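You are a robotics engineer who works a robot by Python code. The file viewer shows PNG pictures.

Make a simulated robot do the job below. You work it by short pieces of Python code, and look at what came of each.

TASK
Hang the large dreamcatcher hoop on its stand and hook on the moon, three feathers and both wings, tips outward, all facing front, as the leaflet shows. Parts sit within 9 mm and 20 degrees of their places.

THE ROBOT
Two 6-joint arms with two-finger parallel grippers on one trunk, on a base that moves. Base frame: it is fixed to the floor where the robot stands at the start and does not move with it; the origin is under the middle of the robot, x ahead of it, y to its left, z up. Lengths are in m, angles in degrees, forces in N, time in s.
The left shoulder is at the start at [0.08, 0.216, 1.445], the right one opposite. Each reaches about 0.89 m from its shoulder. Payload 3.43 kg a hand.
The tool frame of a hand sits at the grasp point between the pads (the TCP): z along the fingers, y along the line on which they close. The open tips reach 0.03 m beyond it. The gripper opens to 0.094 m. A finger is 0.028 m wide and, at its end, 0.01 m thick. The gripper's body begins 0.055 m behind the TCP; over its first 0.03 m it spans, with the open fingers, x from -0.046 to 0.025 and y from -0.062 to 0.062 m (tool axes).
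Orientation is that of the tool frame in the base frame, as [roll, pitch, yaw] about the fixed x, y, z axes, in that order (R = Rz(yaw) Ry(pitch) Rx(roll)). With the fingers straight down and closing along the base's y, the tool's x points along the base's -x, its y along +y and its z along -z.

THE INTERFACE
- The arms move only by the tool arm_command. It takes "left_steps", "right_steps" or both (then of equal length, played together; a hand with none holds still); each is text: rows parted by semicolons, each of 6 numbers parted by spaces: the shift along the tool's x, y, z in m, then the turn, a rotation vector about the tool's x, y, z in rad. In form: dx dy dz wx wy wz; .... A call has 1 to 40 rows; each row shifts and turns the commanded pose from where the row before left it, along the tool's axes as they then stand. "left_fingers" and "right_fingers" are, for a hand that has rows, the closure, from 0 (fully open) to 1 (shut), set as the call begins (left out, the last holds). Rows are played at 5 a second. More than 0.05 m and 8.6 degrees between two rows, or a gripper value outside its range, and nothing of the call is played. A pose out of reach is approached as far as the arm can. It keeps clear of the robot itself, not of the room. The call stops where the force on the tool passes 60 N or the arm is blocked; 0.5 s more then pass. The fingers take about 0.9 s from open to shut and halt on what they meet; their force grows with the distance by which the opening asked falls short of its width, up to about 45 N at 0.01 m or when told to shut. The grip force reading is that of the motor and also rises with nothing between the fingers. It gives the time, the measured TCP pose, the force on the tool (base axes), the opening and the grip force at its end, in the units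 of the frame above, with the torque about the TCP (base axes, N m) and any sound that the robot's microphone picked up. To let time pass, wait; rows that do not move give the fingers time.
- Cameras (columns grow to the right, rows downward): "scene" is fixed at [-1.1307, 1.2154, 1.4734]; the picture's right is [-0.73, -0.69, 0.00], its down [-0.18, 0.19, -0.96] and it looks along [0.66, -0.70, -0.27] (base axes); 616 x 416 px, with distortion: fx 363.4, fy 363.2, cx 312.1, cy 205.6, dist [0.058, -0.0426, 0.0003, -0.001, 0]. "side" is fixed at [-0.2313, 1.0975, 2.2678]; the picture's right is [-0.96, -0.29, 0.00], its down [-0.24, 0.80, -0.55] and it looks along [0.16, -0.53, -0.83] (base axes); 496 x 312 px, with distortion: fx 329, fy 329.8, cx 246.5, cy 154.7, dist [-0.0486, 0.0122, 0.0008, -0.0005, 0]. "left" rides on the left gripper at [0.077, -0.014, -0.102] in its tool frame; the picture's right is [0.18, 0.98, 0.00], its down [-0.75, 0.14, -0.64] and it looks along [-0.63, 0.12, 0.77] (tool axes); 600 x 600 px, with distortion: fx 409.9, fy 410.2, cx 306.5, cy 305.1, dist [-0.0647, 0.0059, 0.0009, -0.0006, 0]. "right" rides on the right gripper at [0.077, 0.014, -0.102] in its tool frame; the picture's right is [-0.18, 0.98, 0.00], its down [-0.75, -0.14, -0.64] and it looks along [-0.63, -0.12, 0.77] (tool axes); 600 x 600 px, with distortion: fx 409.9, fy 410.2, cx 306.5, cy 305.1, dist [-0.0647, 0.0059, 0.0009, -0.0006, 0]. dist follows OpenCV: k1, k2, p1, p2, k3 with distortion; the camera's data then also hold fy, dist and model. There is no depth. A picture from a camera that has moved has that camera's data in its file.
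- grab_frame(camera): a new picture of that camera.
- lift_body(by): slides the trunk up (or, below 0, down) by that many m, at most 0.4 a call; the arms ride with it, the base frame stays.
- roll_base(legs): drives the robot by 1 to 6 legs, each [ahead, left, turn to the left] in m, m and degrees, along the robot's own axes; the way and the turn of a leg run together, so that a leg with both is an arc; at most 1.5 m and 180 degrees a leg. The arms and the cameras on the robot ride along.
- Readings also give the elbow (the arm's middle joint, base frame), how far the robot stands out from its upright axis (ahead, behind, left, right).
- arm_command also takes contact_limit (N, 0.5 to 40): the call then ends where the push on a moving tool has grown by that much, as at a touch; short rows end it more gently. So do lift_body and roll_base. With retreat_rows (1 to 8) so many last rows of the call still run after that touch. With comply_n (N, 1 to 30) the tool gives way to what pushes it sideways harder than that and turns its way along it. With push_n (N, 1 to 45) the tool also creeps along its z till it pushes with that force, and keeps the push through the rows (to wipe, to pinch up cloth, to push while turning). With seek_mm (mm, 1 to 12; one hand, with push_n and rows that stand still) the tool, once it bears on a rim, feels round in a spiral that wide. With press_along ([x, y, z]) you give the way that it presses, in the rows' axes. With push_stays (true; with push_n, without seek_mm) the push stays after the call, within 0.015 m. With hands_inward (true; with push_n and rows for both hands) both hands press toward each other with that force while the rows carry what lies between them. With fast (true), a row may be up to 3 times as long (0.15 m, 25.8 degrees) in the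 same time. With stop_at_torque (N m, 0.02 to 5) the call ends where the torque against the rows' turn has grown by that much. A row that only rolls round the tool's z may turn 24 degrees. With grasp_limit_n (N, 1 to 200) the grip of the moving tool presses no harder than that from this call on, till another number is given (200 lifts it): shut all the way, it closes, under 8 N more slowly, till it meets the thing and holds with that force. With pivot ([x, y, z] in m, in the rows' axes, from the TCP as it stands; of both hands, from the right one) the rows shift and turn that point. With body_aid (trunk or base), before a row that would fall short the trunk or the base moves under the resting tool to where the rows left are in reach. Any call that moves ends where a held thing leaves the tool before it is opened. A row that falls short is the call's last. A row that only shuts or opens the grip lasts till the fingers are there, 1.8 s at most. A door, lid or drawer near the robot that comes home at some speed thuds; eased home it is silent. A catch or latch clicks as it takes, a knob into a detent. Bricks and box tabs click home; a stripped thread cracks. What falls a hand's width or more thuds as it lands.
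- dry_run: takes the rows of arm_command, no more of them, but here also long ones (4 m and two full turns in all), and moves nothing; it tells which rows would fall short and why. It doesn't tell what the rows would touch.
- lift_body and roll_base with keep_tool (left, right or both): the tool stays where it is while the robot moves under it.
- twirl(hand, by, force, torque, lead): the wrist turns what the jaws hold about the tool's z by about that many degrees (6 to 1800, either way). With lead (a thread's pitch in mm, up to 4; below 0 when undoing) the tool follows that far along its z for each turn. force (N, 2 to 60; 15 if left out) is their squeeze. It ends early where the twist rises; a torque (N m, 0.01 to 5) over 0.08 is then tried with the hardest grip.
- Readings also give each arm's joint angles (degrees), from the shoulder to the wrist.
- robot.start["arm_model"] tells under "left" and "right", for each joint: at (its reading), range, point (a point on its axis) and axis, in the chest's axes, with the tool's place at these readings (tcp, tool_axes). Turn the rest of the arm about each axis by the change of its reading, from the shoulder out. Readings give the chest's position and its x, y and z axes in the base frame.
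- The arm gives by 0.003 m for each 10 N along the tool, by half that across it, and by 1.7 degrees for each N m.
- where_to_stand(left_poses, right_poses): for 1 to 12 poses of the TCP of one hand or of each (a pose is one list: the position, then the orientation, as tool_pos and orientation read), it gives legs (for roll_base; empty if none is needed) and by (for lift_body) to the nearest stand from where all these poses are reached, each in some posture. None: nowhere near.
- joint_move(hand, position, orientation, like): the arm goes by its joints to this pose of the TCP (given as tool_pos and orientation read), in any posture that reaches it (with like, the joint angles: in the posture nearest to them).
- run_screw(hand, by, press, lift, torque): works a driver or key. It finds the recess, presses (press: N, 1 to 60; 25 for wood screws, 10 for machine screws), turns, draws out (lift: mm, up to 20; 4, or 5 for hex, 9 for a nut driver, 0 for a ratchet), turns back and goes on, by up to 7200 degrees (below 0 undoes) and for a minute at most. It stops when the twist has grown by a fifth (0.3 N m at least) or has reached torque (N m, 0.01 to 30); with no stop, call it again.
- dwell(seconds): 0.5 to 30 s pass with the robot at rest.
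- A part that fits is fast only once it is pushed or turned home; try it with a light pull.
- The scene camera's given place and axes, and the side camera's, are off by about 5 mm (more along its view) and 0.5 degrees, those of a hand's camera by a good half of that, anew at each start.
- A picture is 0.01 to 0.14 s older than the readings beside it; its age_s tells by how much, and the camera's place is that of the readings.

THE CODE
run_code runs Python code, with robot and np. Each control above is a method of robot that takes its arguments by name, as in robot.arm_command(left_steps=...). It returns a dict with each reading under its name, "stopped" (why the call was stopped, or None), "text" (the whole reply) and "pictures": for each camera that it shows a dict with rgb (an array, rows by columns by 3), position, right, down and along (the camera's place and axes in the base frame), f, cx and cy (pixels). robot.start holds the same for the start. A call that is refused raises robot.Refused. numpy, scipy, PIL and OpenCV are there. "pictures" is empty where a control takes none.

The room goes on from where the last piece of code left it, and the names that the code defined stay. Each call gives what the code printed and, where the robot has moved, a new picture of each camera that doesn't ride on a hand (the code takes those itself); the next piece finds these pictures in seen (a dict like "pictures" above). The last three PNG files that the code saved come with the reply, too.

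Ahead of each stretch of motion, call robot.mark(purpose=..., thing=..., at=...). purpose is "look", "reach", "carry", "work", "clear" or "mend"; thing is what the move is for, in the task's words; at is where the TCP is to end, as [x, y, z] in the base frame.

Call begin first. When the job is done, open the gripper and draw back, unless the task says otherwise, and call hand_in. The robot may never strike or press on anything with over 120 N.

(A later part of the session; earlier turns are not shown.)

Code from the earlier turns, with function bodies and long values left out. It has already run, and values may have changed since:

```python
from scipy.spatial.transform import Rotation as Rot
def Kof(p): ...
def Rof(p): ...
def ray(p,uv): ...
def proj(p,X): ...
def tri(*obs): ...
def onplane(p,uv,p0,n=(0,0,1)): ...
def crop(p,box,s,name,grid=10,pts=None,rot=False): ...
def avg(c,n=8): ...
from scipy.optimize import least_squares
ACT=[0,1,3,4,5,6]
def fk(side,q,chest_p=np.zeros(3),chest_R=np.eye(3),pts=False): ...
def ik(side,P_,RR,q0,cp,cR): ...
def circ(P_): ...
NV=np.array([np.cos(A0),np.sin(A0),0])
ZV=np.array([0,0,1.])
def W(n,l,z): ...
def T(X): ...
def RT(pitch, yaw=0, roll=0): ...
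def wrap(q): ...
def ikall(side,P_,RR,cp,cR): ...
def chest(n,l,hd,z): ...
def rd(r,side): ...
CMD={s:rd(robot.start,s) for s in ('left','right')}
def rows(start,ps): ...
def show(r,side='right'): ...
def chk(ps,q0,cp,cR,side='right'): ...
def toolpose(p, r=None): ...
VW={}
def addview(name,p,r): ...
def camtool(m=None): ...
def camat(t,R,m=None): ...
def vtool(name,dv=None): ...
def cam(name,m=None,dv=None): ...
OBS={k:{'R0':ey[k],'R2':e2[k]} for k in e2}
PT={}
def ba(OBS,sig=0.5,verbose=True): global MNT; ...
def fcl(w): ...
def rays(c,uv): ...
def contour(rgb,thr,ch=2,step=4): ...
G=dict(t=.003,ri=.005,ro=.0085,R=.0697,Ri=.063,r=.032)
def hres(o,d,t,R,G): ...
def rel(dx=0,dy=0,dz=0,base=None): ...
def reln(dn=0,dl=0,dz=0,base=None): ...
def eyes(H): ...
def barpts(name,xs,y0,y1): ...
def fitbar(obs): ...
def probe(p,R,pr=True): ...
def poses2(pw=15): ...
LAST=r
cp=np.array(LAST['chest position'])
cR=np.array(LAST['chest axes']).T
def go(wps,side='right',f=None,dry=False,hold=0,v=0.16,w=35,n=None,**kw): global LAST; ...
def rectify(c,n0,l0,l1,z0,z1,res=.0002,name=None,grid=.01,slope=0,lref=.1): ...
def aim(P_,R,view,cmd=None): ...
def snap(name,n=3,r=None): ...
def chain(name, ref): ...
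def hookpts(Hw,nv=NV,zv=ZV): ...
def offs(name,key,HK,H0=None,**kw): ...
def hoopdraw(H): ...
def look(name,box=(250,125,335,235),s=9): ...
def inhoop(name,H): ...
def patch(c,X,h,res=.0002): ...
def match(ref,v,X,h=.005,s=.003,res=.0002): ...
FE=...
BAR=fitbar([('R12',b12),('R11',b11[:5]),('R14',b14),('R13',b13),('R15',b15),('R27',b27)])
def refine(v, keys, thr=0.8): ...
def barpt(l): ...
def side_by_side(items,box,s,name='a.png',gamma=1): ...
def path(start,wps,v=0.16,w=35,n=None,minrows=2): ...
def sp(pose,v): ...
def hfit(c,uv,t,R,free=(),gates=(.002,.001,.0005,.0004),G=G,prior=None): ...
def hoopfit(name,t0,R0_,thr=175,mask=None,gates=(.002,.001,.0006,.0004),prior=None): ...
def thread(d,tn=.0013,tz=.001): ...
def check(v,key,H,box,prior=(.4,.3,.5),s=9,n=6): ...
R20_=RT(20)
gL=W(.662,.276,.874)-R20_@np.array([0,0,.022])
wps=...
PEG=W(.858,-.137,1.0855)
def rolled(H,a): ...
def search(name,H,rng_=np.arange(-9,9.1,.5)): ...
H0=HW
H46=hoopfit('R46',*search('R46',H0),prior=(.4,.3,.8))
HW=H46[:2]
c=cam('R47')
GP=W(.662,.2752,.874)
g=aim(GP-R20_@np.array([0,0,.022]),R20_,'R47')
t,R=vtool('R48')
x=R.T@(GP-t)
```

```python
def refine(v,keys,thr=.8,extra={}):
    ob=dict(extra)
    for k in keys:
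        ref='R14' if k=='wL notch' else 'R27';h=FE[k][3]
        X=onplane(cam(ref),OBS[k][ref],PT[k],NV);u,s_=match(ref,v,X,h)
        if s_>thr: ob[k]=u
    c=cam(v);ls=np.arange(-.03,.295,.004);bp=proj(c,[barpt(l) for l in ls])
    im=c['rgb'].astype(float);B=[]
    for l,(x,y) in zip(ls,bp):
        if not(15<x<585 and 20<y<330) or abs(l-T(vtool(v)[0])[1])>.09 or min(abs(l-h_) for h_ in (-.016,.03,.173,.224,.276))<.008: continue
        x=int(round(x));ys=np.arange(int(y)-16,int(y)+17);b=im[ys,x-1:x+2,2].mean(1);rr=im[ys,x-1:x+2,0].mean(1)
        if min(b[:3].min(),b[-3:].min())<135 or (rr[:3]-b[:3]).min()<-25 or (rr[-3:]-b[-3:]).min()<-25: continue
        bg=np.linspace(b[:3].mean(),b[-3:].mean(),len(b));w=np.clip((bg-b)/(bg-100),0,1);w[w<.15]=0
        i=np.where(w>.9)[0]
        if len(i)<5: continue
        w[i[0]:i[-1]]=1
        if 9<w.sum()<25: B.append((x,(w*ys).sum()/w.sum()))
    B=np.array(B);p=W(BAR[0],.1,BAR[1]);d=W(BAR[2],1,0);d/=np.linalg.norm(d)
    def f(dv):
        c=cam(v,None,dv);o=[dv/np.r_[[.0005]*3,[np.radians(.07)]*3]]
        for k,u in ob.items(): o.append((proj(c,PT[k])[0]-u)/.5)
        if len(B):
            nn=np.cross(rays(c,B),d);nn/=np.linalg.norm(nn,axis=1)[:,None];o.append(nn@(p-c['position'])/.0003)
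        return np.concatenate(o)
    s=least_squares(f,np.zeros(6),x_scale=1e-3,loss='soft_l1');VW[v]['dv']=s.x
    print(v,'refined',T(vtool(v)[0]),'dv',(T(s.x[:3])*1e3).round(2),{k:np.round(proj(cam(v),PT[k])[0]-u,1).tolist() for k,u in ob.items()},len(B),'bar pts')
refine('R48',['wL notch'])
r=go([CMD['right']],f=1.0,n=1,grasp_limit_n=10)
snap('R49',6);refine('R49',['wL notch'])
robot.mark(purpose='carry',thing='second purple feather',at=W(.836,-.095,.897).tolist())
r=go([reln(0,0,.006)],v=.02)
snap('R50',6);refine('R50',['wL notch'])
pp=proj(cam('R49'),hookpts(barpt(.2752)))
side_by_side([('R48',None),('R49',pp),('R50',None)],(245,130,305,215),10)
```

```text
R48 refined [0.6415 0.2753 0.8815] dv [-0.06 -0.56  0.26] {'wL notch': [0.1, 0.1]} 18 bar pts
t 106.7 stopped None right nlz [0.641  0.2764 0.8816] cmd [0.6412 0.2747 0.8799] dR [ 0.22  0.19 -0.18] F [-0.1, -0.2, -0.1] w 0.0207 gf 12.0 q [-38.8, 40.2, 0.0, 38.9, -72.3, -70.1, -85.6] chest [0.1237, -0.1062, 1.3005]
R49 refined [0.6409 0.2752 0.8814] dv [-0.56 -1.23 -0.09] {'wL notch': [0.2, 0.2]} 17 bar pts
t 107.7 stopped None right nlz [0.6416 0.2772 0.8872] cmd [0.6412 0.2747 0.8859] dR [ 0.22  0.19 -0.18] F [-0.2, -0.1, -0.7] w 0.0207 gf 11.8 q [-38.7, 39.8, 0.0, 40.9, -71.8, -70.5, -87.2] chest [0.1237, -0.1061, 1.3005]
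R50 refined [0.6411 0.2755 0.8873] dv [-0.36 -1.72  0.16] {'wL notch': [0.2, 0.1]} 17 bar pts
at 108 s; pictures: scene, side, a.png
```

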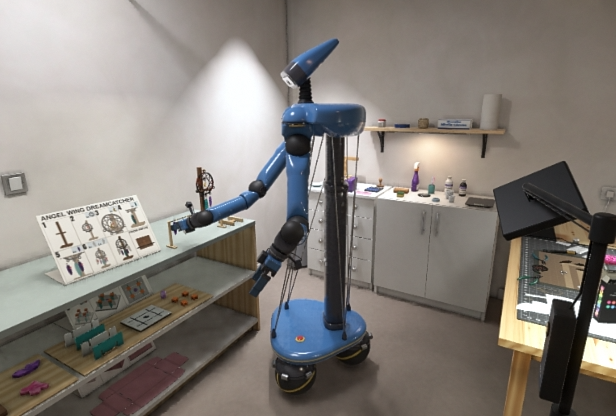

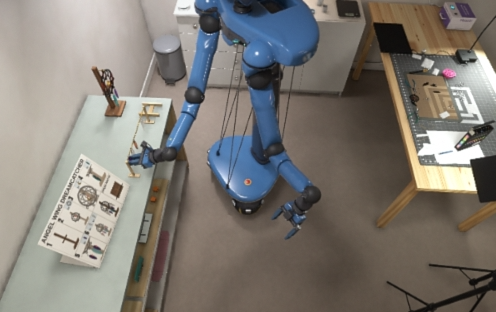

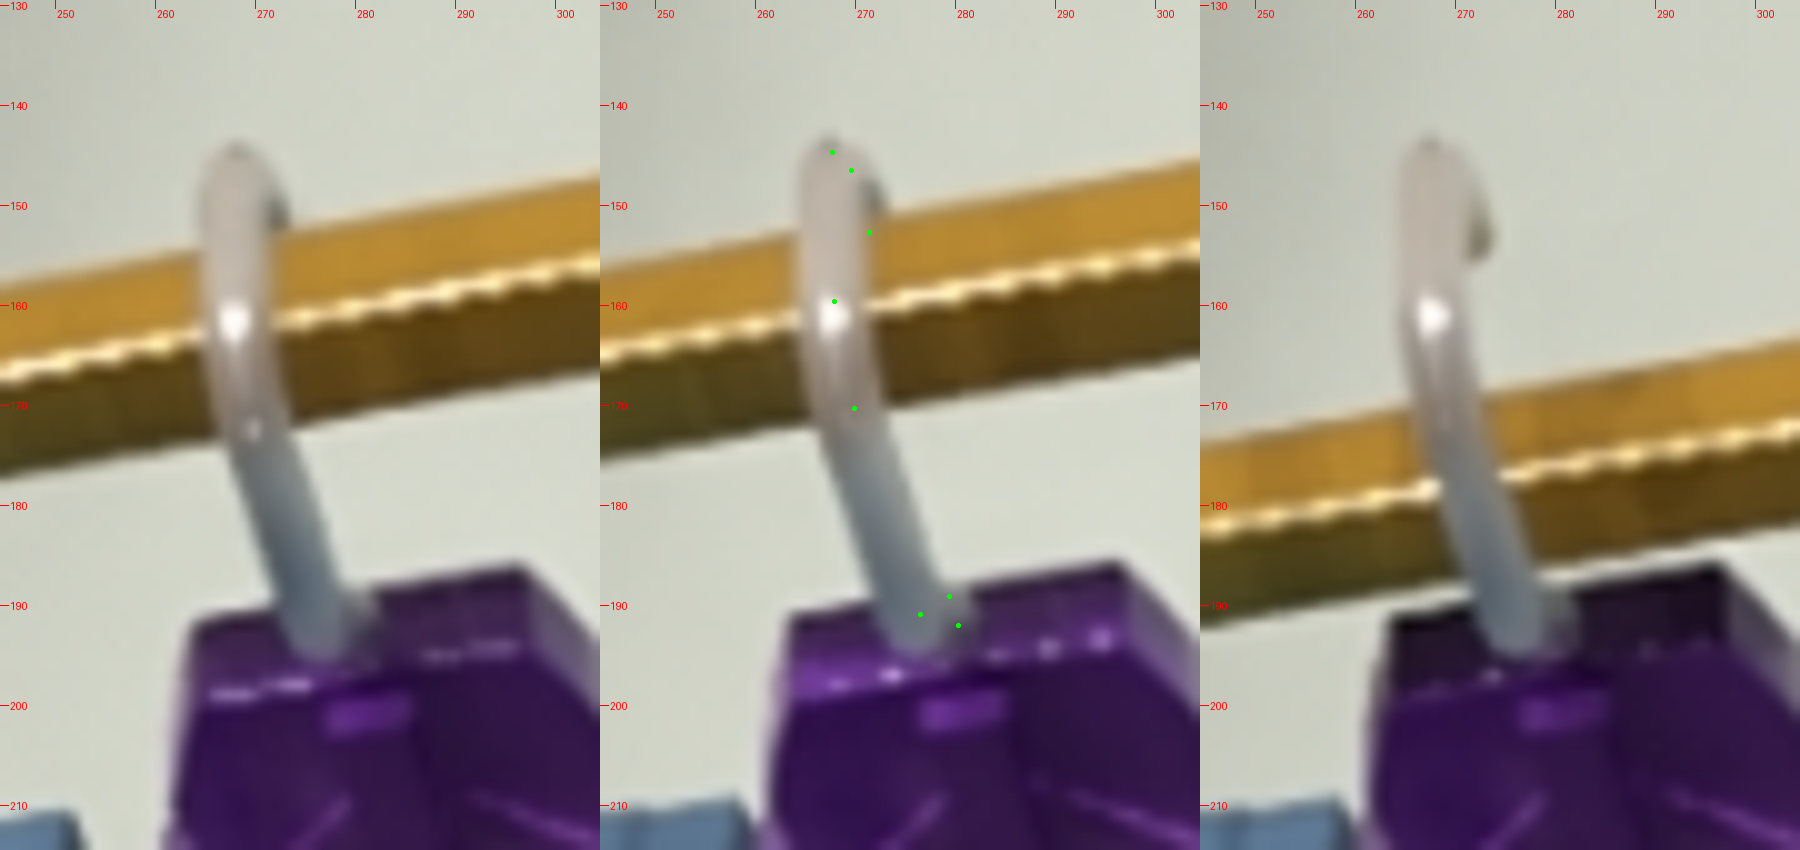

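```python
hs=[]
for v in ('R48','R49'):
    t,R=vtool(v);hs.append((hookpts(barpt(.2753))-t)@R);print(R.T@(barpt(.2753)-t))
t,R=vtool('R49');HK=R.T@(barpt(.2753)+W(-.0003,0,0)-t);HP=(hookpts(barpt(.2753)+W(-.0003,0,0))-t)@R;print(HK)
E=eyes(HW)['e4'];print(T(E))
def RN(a): return Rot.from_rotvec(NV*np.radians(a)).as_matrix()
Rp=RN(4)@R20_
pre=aim(E+W(-.025,0,-.0007)-Rp@HK,Rp,'R50');print(T(pre[0]))
R_=CMD['right'][1];pl_=T(pre[0])[1]
wps=[sp(reln(-.012,0,.0007),.025),sp(reln(-.032,-.002,.005),.07),(W(.608,.2,.96),R_),(W(.635,.08,1.01),R_),(W(.70,-.04,1.015),pre[1]),(W(.775,pl_,.968),pre[1]),reln(-.008,0,.018,base=pre),sp(pre,.06)]
ps=go(wps,dry=True,v=.16)
print(chk(ps,LAST['right_joint angles'],cp,cR)[::3].round())
r=go(wps,v=.16)
d,H51=check('R51','e4',HW,(230,80,310,210),s=8)
crop(cam('R51'),(0,0,600,400),2,'b.png',grid=20)
```

```text
[ 0.0369 -0.      0.0083]
[0.0372 0.0001 0.0087]
[0.0371 0.0001 0.0085]
[ 0.8583 -0.0979  0.9366]
[ 0.8126 -0.0963  0.9026]
25 rows every row is in reach
[[ -39.   40.   41.  -72.  -71.  -87.    0.]
 [ -41.   38.   44.  -71.  -73.  -88.    0.]
 [ -41.   28.   70.  -67.  -79. -102.    0.]
 [ -38.   16.   97.  -64.  -82. -119.    0.]
 [ -30.    8.  114.  -59.  -80. -129.    0.]
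 [ -16.    0.  124.  -49.  -72. -135.    0.]
 [  -0.   -1.  121.  -36.  -60. -143.    0.]
 [   7.    2.  104.  -36.  -45. -139.    0.]
 [   8.    3.   99.  -38.  -41. -136.    0.]]
t 113.1 stopped None right nlz [ 0.8111 -0.0951  0.9039] cmd [ 0.8126 -0.0963  0.9026] dR [-0.21  0.05  0.18] F [0.2, -1.0, -0.1] w 0.0207 gf 11.8 q [7.6, 3.5, 0.0, 99.0, -37.9, -41.3, -135.9] chest [0.1237, -0.1063, 1.3005]
R51 hoop [ 0.8582 -0.135   1.0047] rot [-0.61 -0.28  1.35] sd 0.185 [  0   0   0   0   0   0  69  94   0  27  24  91  99 117  84 166   0]
eyelet [ 0.8582 -0.0981  0.9362] minus hook ref (mm n,l,z) [25.79 -0.15  0.55]
at 113 s; pictures: scene, side, a.png, b.png
```

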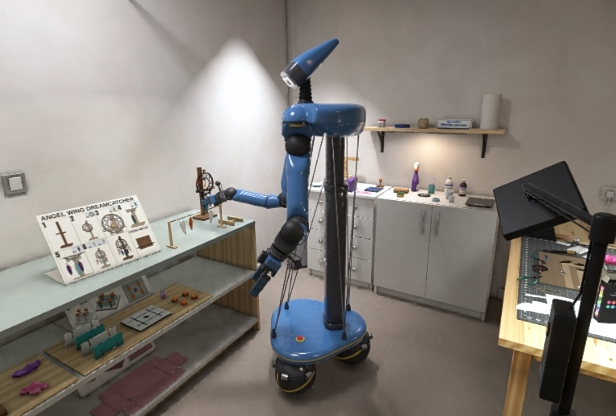

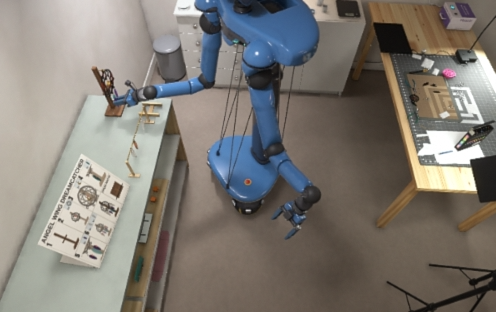

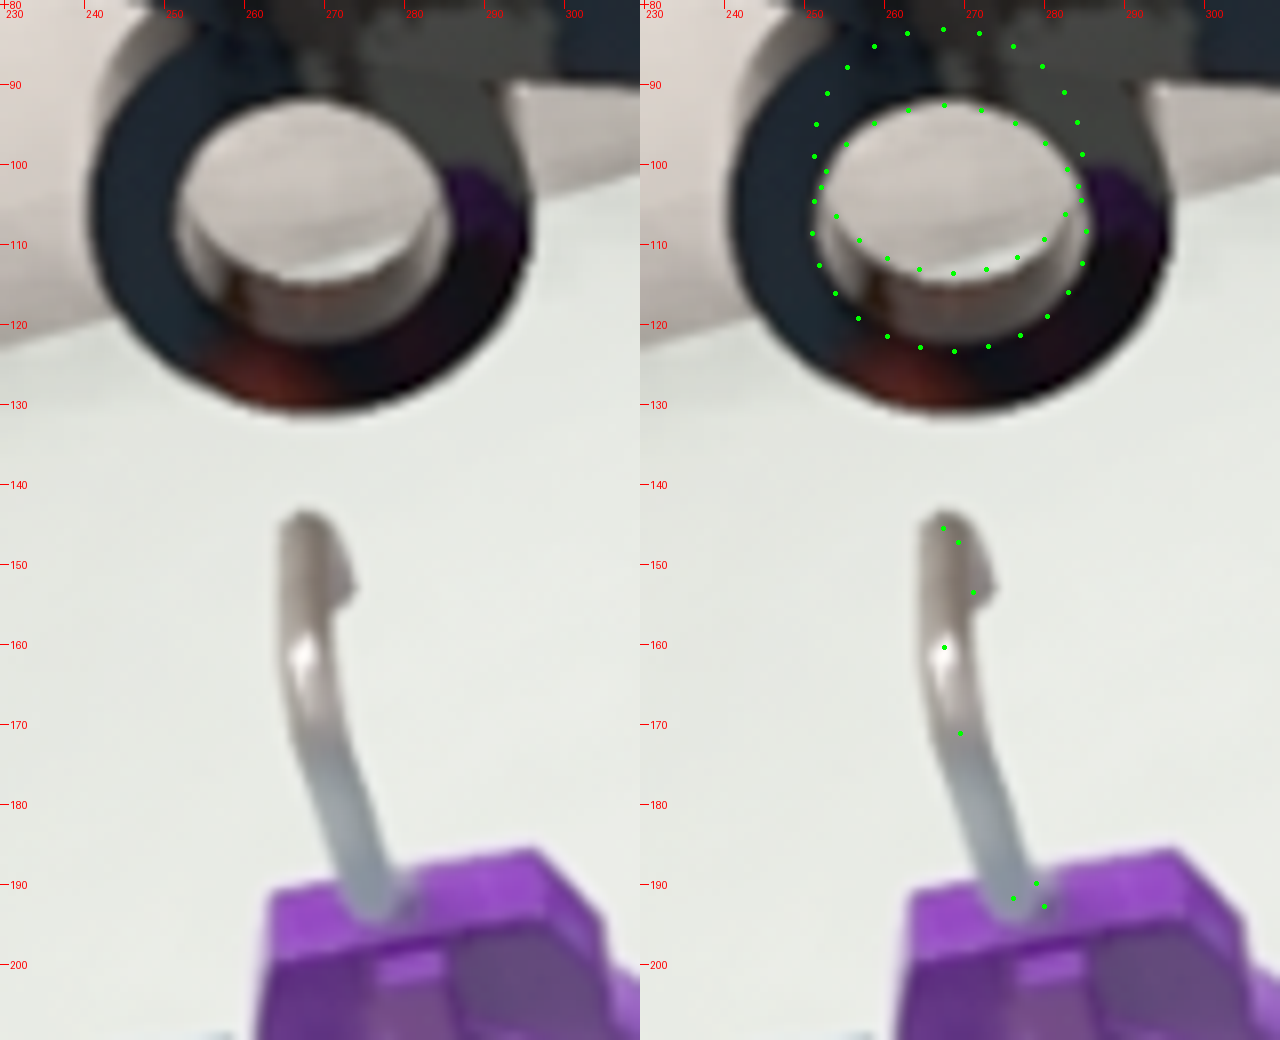

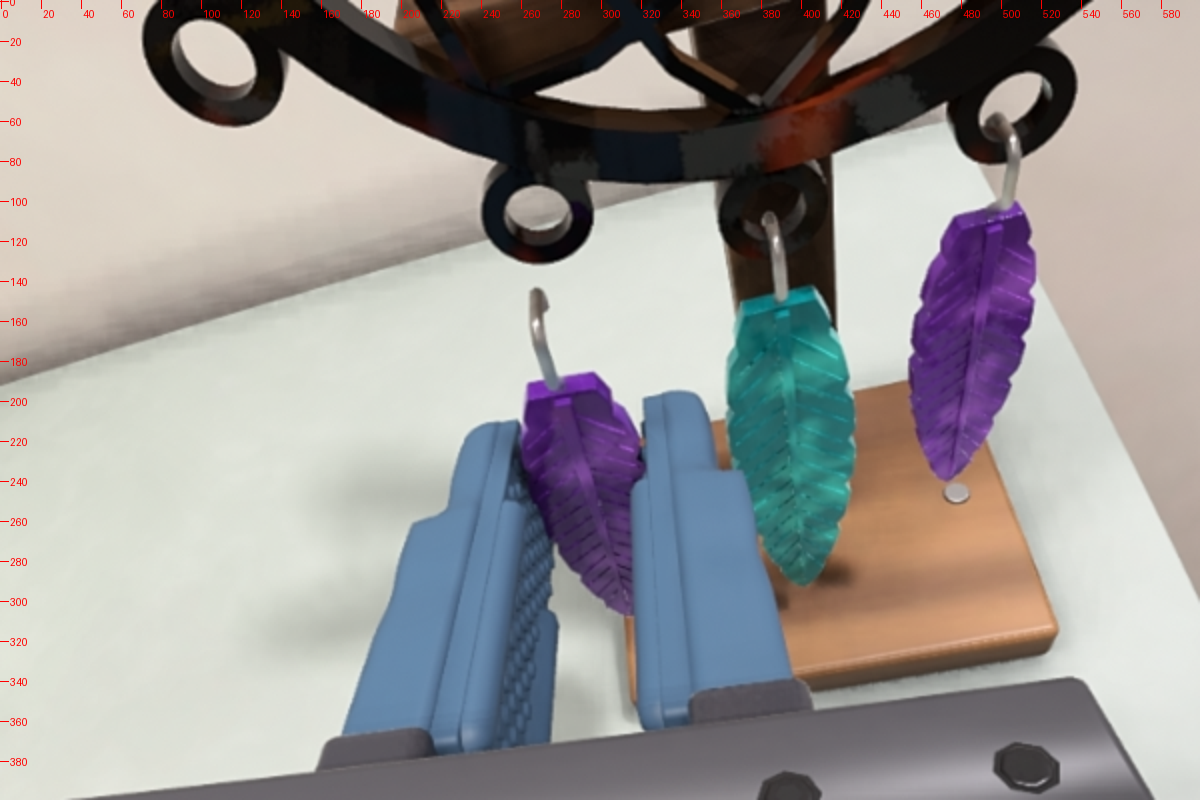

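```python
robot.mark(purpose='carry',thing='second purple feather',at=reln(d[0]-.001,d[1],d[2]-.006)[0].tolist())
r=go([reln(.009,d[1]-.0002,d[2]-.0008),reln(d[0]-.001,d[1]-.0002,d[2]-.0008)],v=.03,contact_limit=3)
d,H52=check('R52','e4',H51,(230,110,310,210),s=9)
```

```text
t 115.0 stopped None right nlz [ 0.8352 -0.0944  0.9032] cmd [ 0.8374 -0.0967  0.9023] dR [-0.21  0.05  0.18] F [-0.1, -0.6, -0.6] w 0.0207 gf 12.2 q [9.3, 7.0, 0.0, 94.9, -36.5, -39.7, -137.2] chest [0.1236, -0.1063, 1.3005]
R52 hoop [ 0.858  -0.1343  1.0036] rot [-0.33 -0.27  1.54] sd 0.155 [  0   0   0   0   0   0  66 118   0  47  61 117 105 153   6 193   0]
eyelet [ 0.8579 -0.0971  0.9353] minus hook ref (mm n,l,z) [0.89 0.54 0.28]
at 115 s; pictures: scene, side, a.png
```

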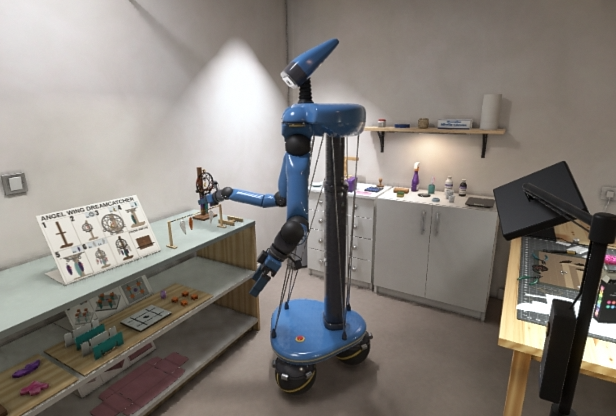

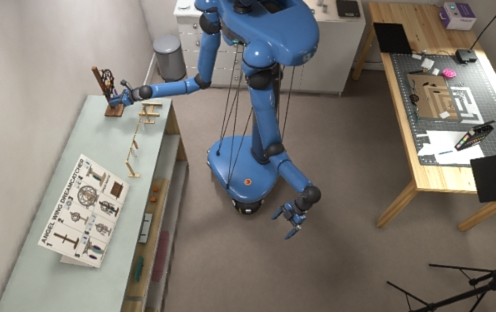

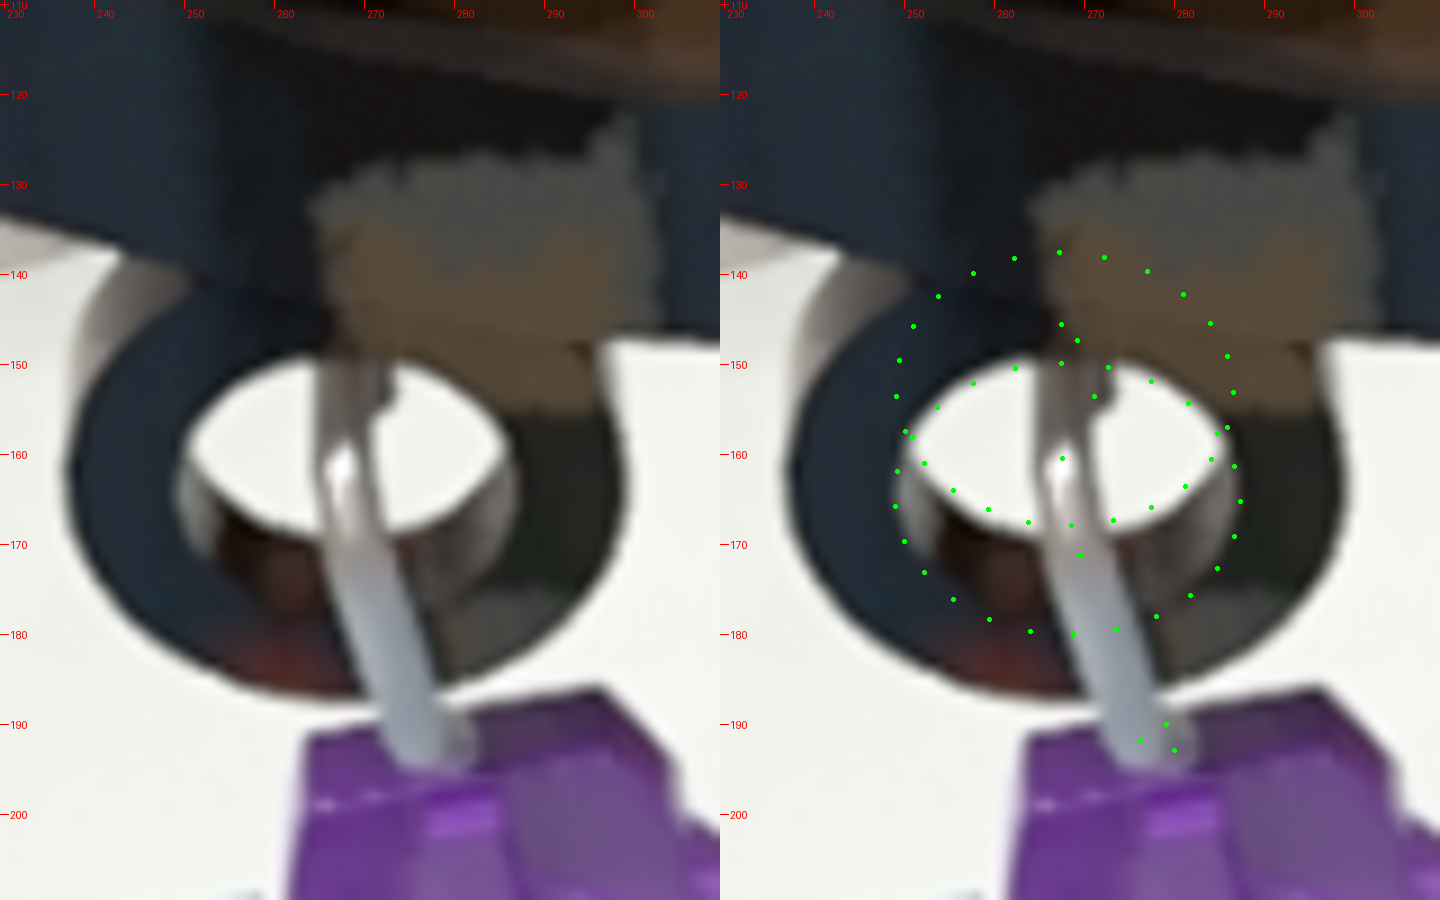

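```python
r=go([reln(0,.0004,-.0056)],v=.012,contact_limit=2.0)
d,H53=check('R53','e4',H52,(230,100,310,210),n=8)
```

```text
t 116.3 stopped None right nlz [ 0.8374 -0.0951  0.8997] cmd [ 0.8374 -0.0963  0.8967] dR [-0.21  0.05  0.18] F [0.6, -0.1, -0.5] w 0.0207 gf 12.1 q [9.2, 7.0, 0.0, 93.9, -37.2, -39.0, -136.3] chest [0.1237, -0.1063, 1.3005]
R53 hoop [ 0.8582 -0.1348  1.0055] rot [-0.21 -0.31  1.61] sd 0.159 [  0   0   0   0   0   0  68 103   0  45  70 111 113 162   0 212   0]
eyelet [ 0.858  -0.0976  0.9372] minus hook ref (mm n,l,z) [0.3  0.04 5.76]
at 116 s; pictures: scene, side, a.png
```

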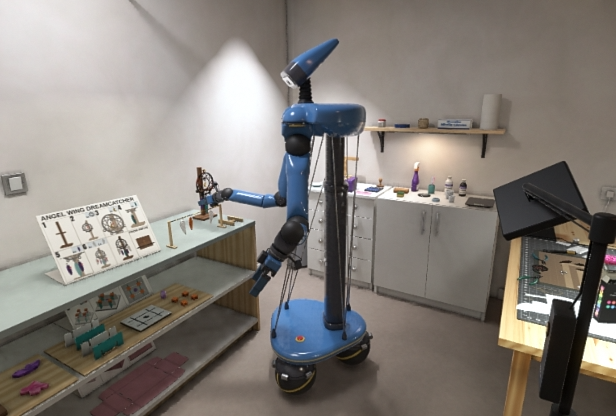

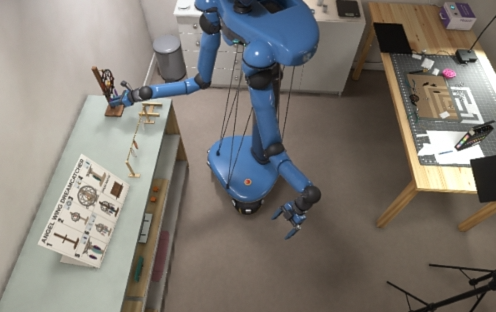

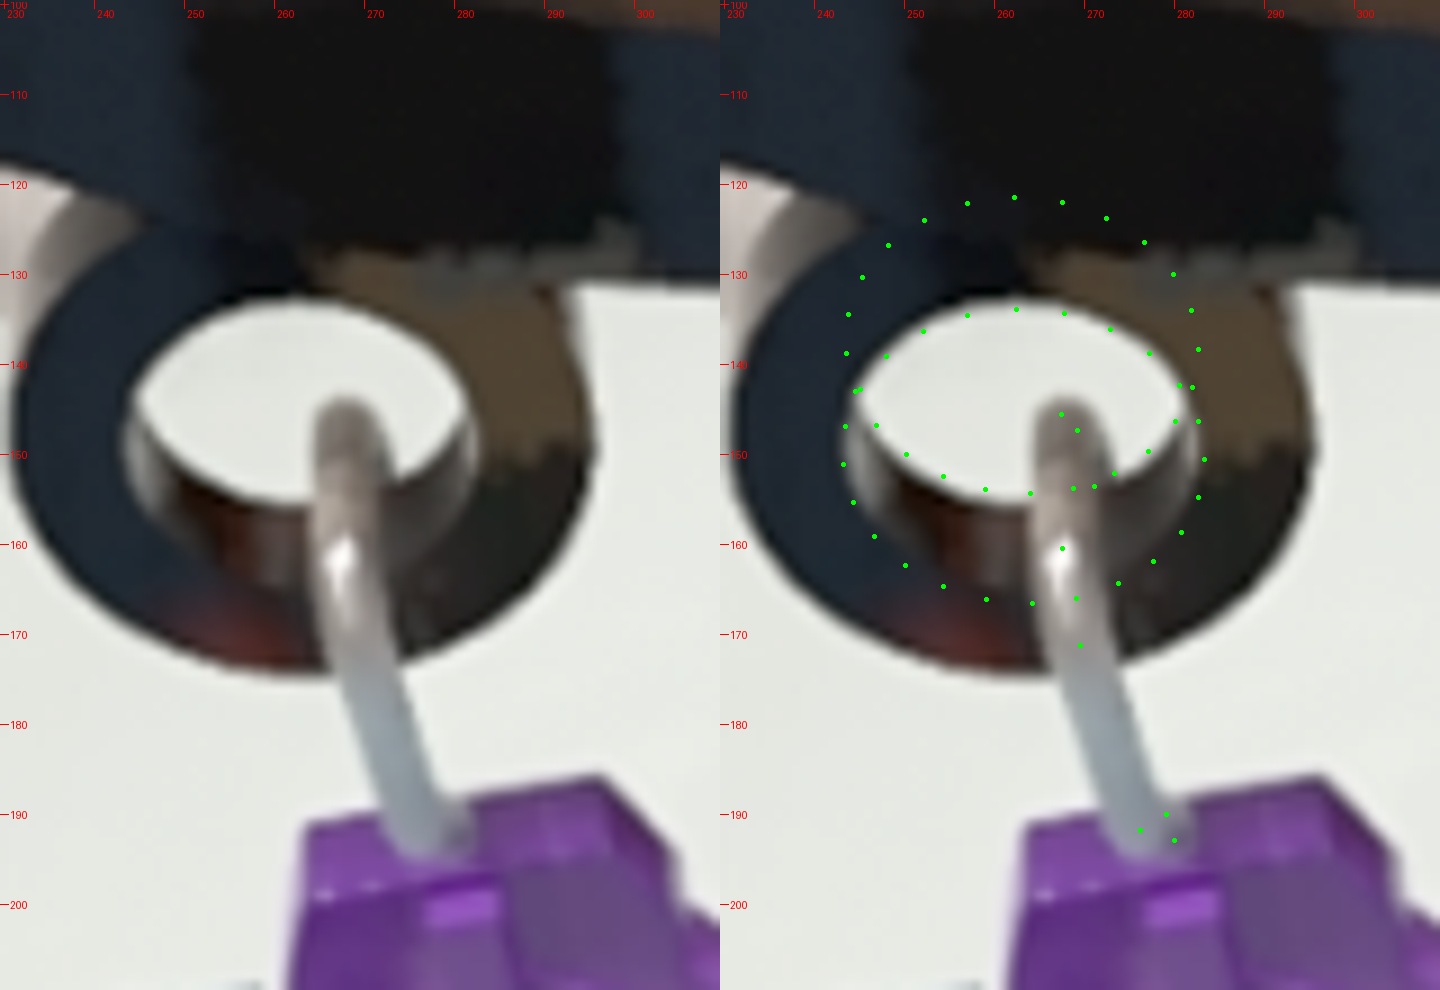

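```python
robot.mark(purpose='clear',thing='second purple feather',at=reln(-.06,0,.07)[0].tolist())
r=go([reln(0,0,-.0007)],f=fcl(.0268),n=1)
snap('R54',3)
r=go([sp(reln(-.016),.035),sp(reln(-.026,0,.005),.07),reln(-.038,0,.032),(W(.765,-.09,.975),RT(14))],v=.12)
snap('R55',4)
side_by_side([('R54',None),('R55',None)],(120,0,520,380),2.4)
H55=hoopfit('R55',*search('R55',H0),prior=(.4,.3,.8));HW=H55[:2]
R8=RT(8)
GP=W(.6617,.2268,.8705)
gW=GP-R8@np.array([0,0,.022])
wps=[(W(.69,-.02,1.01),RT(11)),(W(.62,.10,1.0),RT(9)),(W(.597,.2,.93),R8),(gW+W(-.032,-.001,-.001),R8)]
ps=go(wps,dry=True,v=.17)
print(chk(ps,LAST['right_joint angles'],cp,cR)[::3].round())
for yw in (0,-5):
    Rp=Rot.from_rotvec(ZV*np.radians(yw)).as_matrix()@RN(-12)@R8
    for dn in (0,-.06,-.15):
        q,e=ik('right',W(.836+dn,-.213,.928),Rp,[20,0,0,95,-60,-20,-130],cp,cR);print(yw,dn,q[ACT].round(),round(e,4))
```

```text
t 117.0 stopped None right nlz [ 0.8368 -0.0936  0.8975] cmd [ 0.8374 -0.0963  0.896 ] dR [-0.31  0.05  0.18] F [0.1, 0.0, -0.1] w 0.0264 gf 0.1 q [9.2, 7.0, 0.0, 93.7, -37.4, -38.8, -136.1] chest [0.1237, -0.1063, 1.3005]
t 119.3 stopped None right nlz [ 0.7653 -0.0902  0.9773] cmd [ 0.765 -0.09   0.975] dR [-0.2 -0.  -0. ] F [-0.5, 0.2, -0.4] w 0.0264 gf 0.0 q [2.1, -1.4, 0.0, 114.2, -43.7, -48.5, -139.0] chest [0.1236, -0.1063, 1.3005]
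roll search -0.5
R55 hoop [ 0.858  -0.1378  1.0046] rot [-0.36  0.47 -0.06] sd 0.168 [  0   0   0   0  50  75  35  60   0  23  35  44  47  74 258 213 218]
15 rows every row is in reach
[[   1.   -2.  115.  -45.  -49. -138.    0.]
 [ -15.   -2.  120.  -58.  -61. -130.    0.]
 [ -31.    3.  111.  -70.  -72. -120.    0.]
 [ -40.   13.   93.  -77.  -77. -109.    0.]
 [ -43.   24.   64.  -82.  -76.  -89.    0.]]
0 0 [  24.   -0.  100.  -34.  -21. -159.] 0.0
0 -0.06 [  22.   -9.  109.  -38.  -22. -155.] 0.0
0 -0.15 [  17.  -24.  120.  -52.  -24. -140.] 0.0
-5 0 [  22.    1.   99.  -48.  -26. -144.] 0.0
-5 -0.06 [  19.   -9.  109.  -51.  -28. -141.] 0.0
-5 -0.15 [  13.  -22.  120.  -62.  -32. -130.] 0.0
at 119 s; pictures: scene, side, a.png
```

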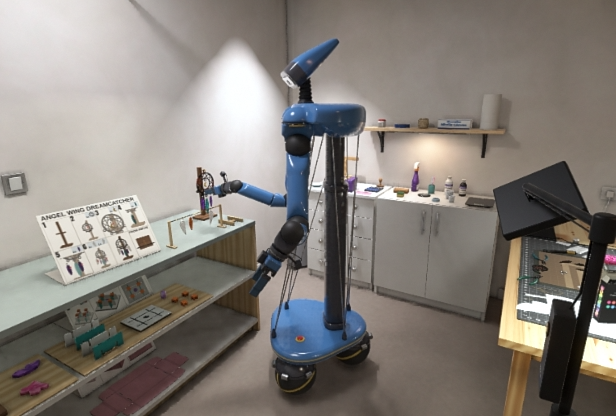

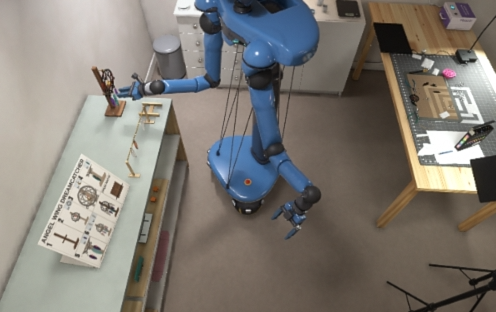

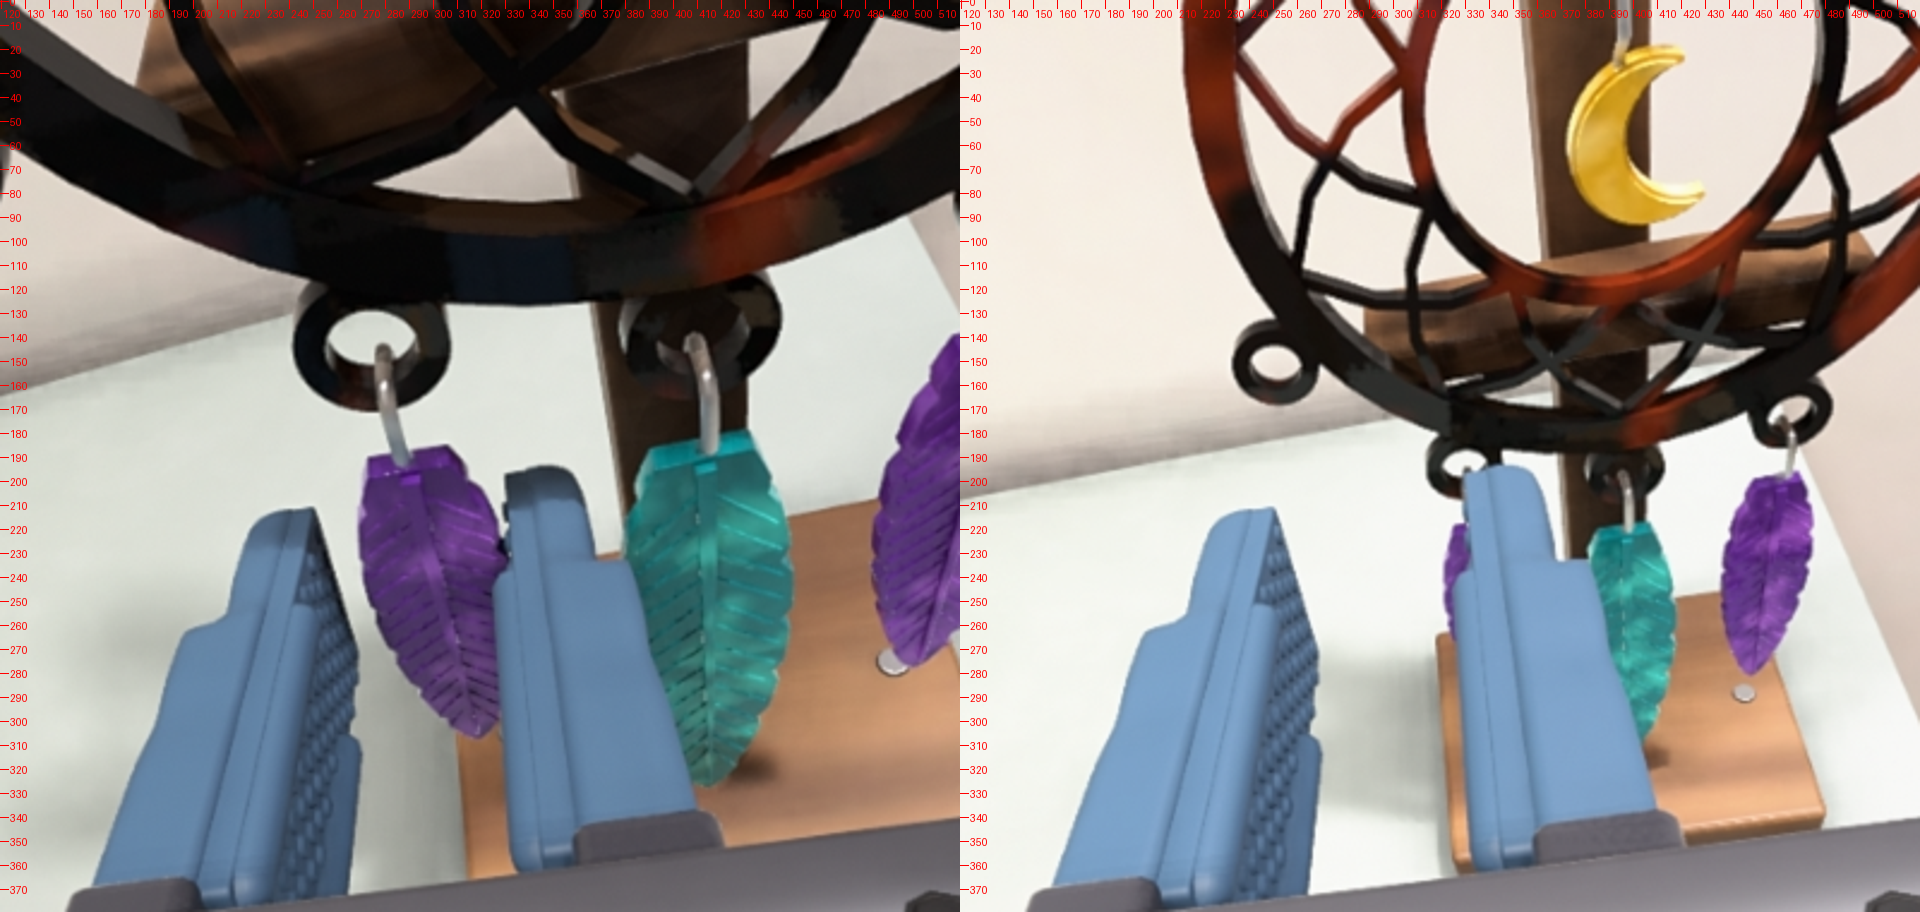

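```python
robot.mark(purpose='reach',thing='right wing',at=gW.tolist())
r=go(wps,v=.17,f=fcl(.042))
snap('R56',6);refine('R56',['wL notch','or vein'])
c=cam('R56')
rectify(c,BAR[0]+.0007,.27,.16,.805,.925,.00012,'a.png',slope=0,grid=.005)
```

```text
t 122.7 stopped None right nlz [0.6074 0.2278 0.8749] cmd [0.6079 0.2258 0.8726] dR [-0.09  0.2   0.18] F [0.1, 0.0, -0.1] w 0.0419 gf 0.0 q [-42.0, 28.5, 0.0, 50.2, -84.8, -75.2, -80.2] chest [0.1236, -0.106, 1.3005]
R56 refined [0.6072 0.2264 0.8743] dv [-0.28 -0.64 -0.55] {'wL notch': [0.4, 0.3], 'or vein': [-0.0, 1.7]} 16 bar pts
at 123 s; pictures: scene, side, a.png
```

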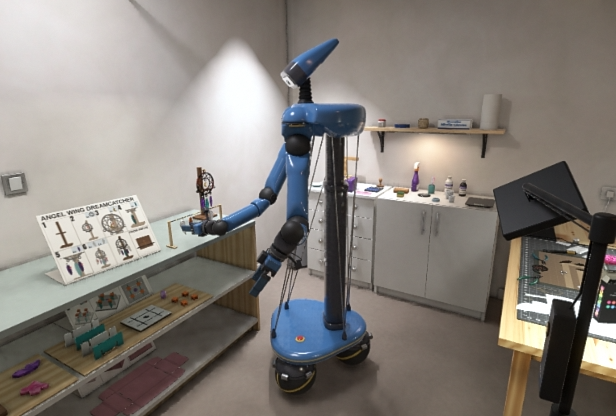

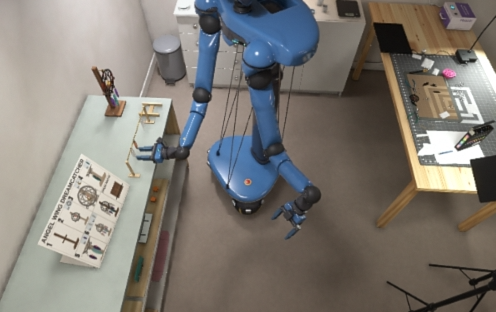

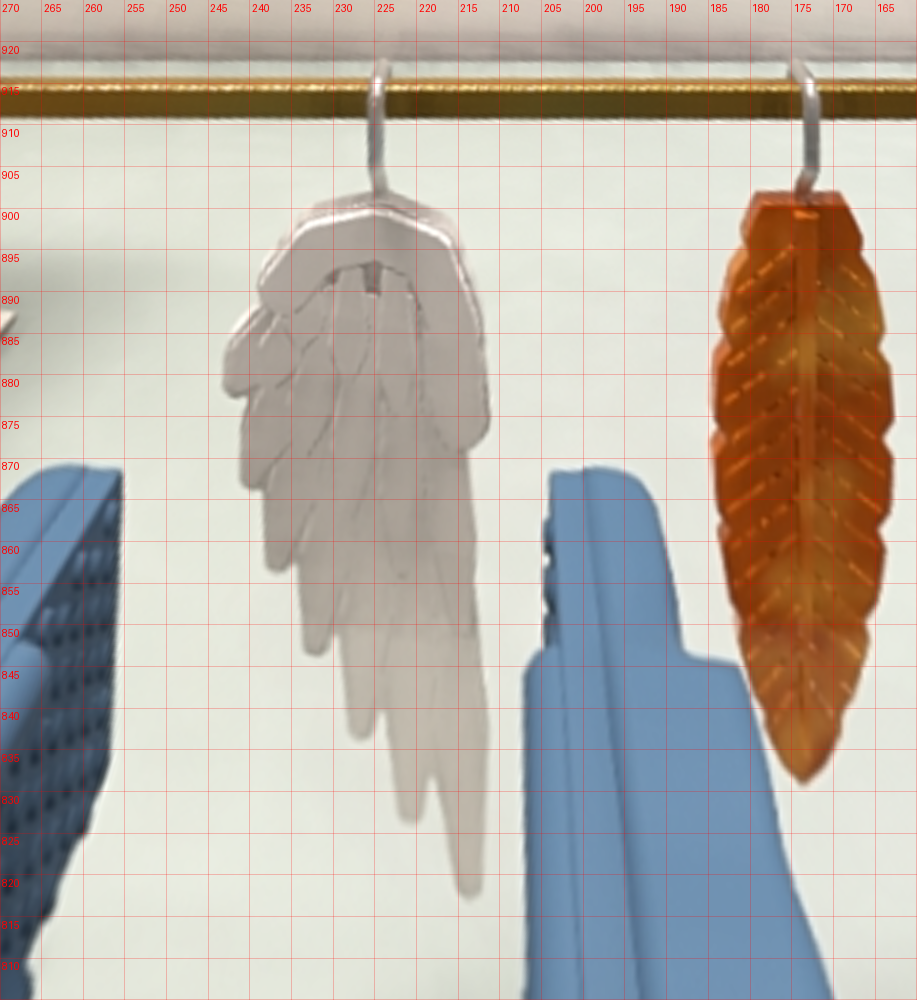

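```python
GP=W(.6617,.2271,.871)
g=aim(GP-R8@np.array([0,0,.022]),R8,'R56')
robot.mark(purpose='reach',thing='right wing',at=g[0].tolist())
r=go([reln(-.02,base=g),g],v=.035,contact_limit=3)
snap('R57',5);refine('R57',['wL notch'])
t,R=vtool('R57');x=R.T@(GP-t);print('axis in tool',x)
if abs(x[1])<.0012 and abs(x[2]-.022)<.002 and not r['stopped']:
    r=go([CMD['right']],f=1.0,n=1,grasp_limit_n=10)
    snap('R58',6);refine('R58',['or vein'])
    pp=proj(cam('R57'),hookpts(barpt(.2245)))
    side_by_side([('R57',pp),('R58',None)],(220,90,380,370),4)
```

```text
t 124.6 stopped None right nlz [0.6399 0.2285 0.872 ] cmd [0.6406 0.2265 0.8724] dR [-0.28  0.14  0.43] F [-0.6, -0.1, -0.1] w 0.0419 gf 0.0 q [-38.4, 31.0, 0.0, 46.1, -85.8, -71.5, -78.8] chest [0.1237, -0.1061, 1.3005]
R57 refined [0.6409 0.2275 0.8738] dv [ 0.07 -0.53  1.17] {'wL notch': [0.2, 0.3]} 6 bar pts
axis in tool [0.0001 0.0003 0.021 ]
t 125.7 stopped None right nlz [0.6402 0.2291 0.8744] cmd [0.6406 0.2265 0.8724] dR [-0.18  0.24  0.38] F [0.1, 0.0, 0.9] w 0.0315 gf 8.2 q [-38.4, 31.0, 0.0, 46.3, -85.7, -71.5, -79.0] chest [0.1235, -0.1064, 1.3005]
R58 refined [0.6398 0.2282 0.875 ] dv [-0.28 -0.87  0.41] {'or vein': [0.2, 3.7]} 27 bar pts
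at 126 s; pictures: scene, side, a.png
```

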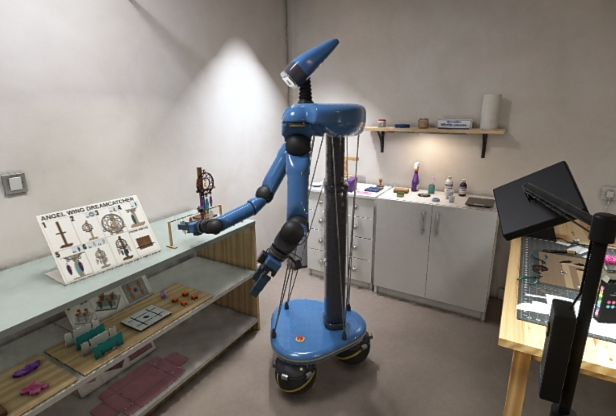

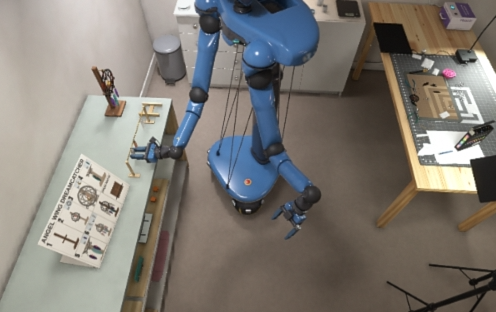

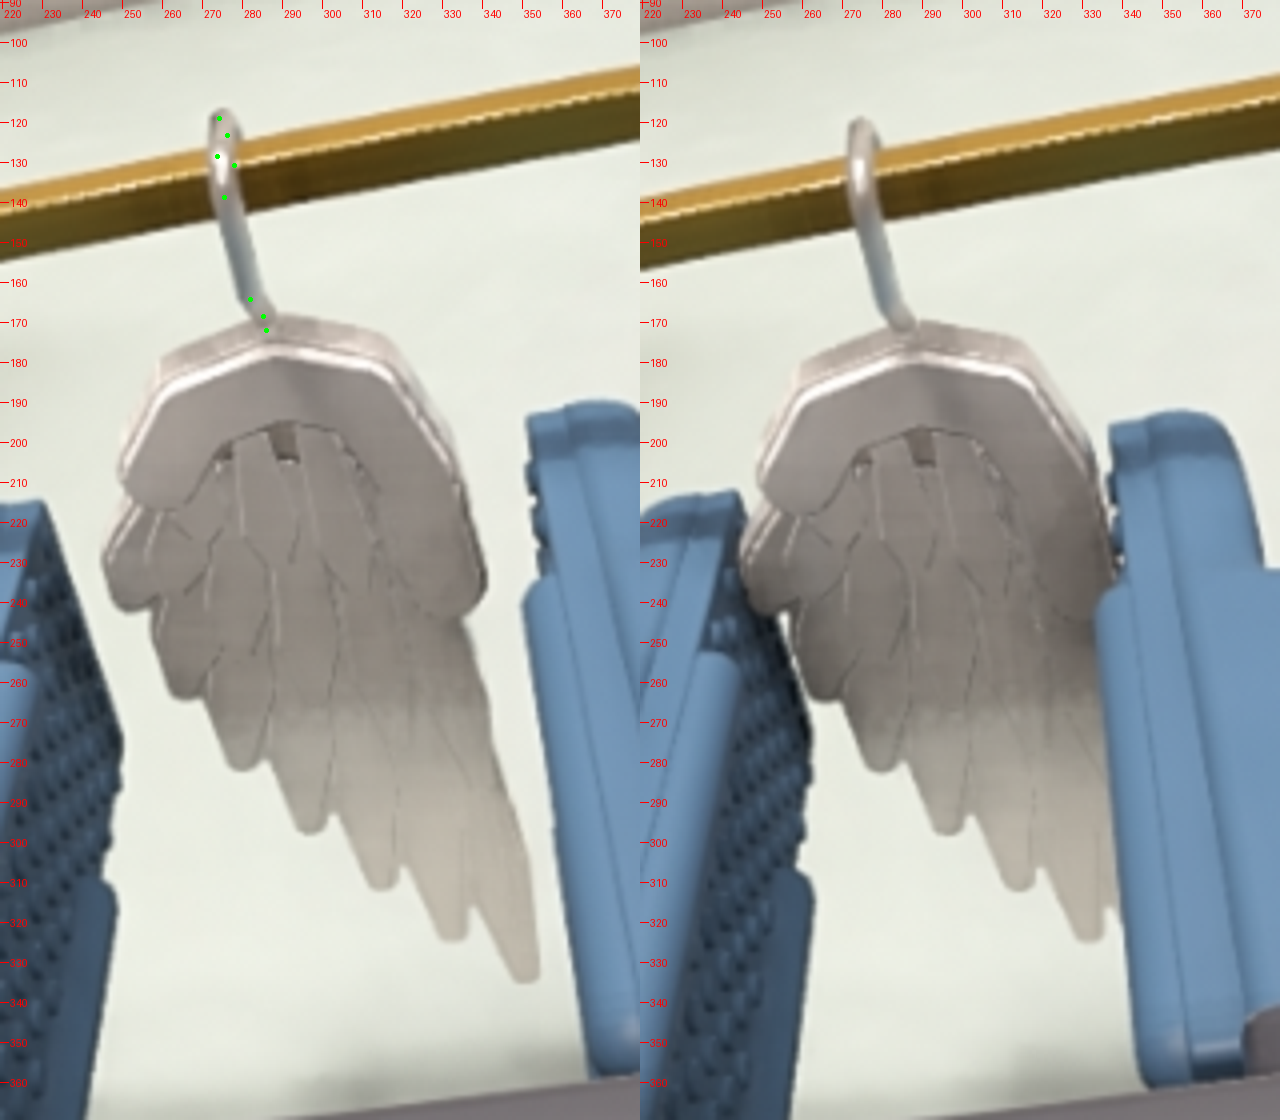

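```python
refine('R58',['wL notch'])
robot.mark(purpose='carry',thing='right wing',at=W(.836,-.213,.925).tolist())
r=go([reln(0,0,.006)],v=.02)
snap('R59',6);refine('R59',[])
t,R=vtool('R58');Hw=barpt(.2244);HK=R.T@(Hw-t);HP=(hookpts(Hw)-t)@R;print(HK)
pp=proj(camtool(),HP)
side_by_side([('R58',pp),('R59',pp),('R59',None)],(250,105,310,190),10)
```

```text
R58 refined [0.6402 0.229  0.8748] dv [ 0.11 -0.    0.26] {} 27 bar pts
t 126.8 stopped None right nlz [0.6403 0.2285 0.879 ] cmd [0.6406 0.2265 0.8784] dR [-0.18  0.14  0.37] F [-0.4, -0.1, 0.1] w 0.0315 gf 8.5 q [-38.4, 30.5, 0.0, 48.1, -85.2, -71.6, -80.5] chest [0.1236, -0.1062, 1.3005]
R59 refined [0.6413 0.2283 0.8795] dv [ 0.11 -0.    0.22] {} 26 bar pts
[0.0412 0.0045 0.0159]
at 127 s; pictures: scene, side, a.png
```

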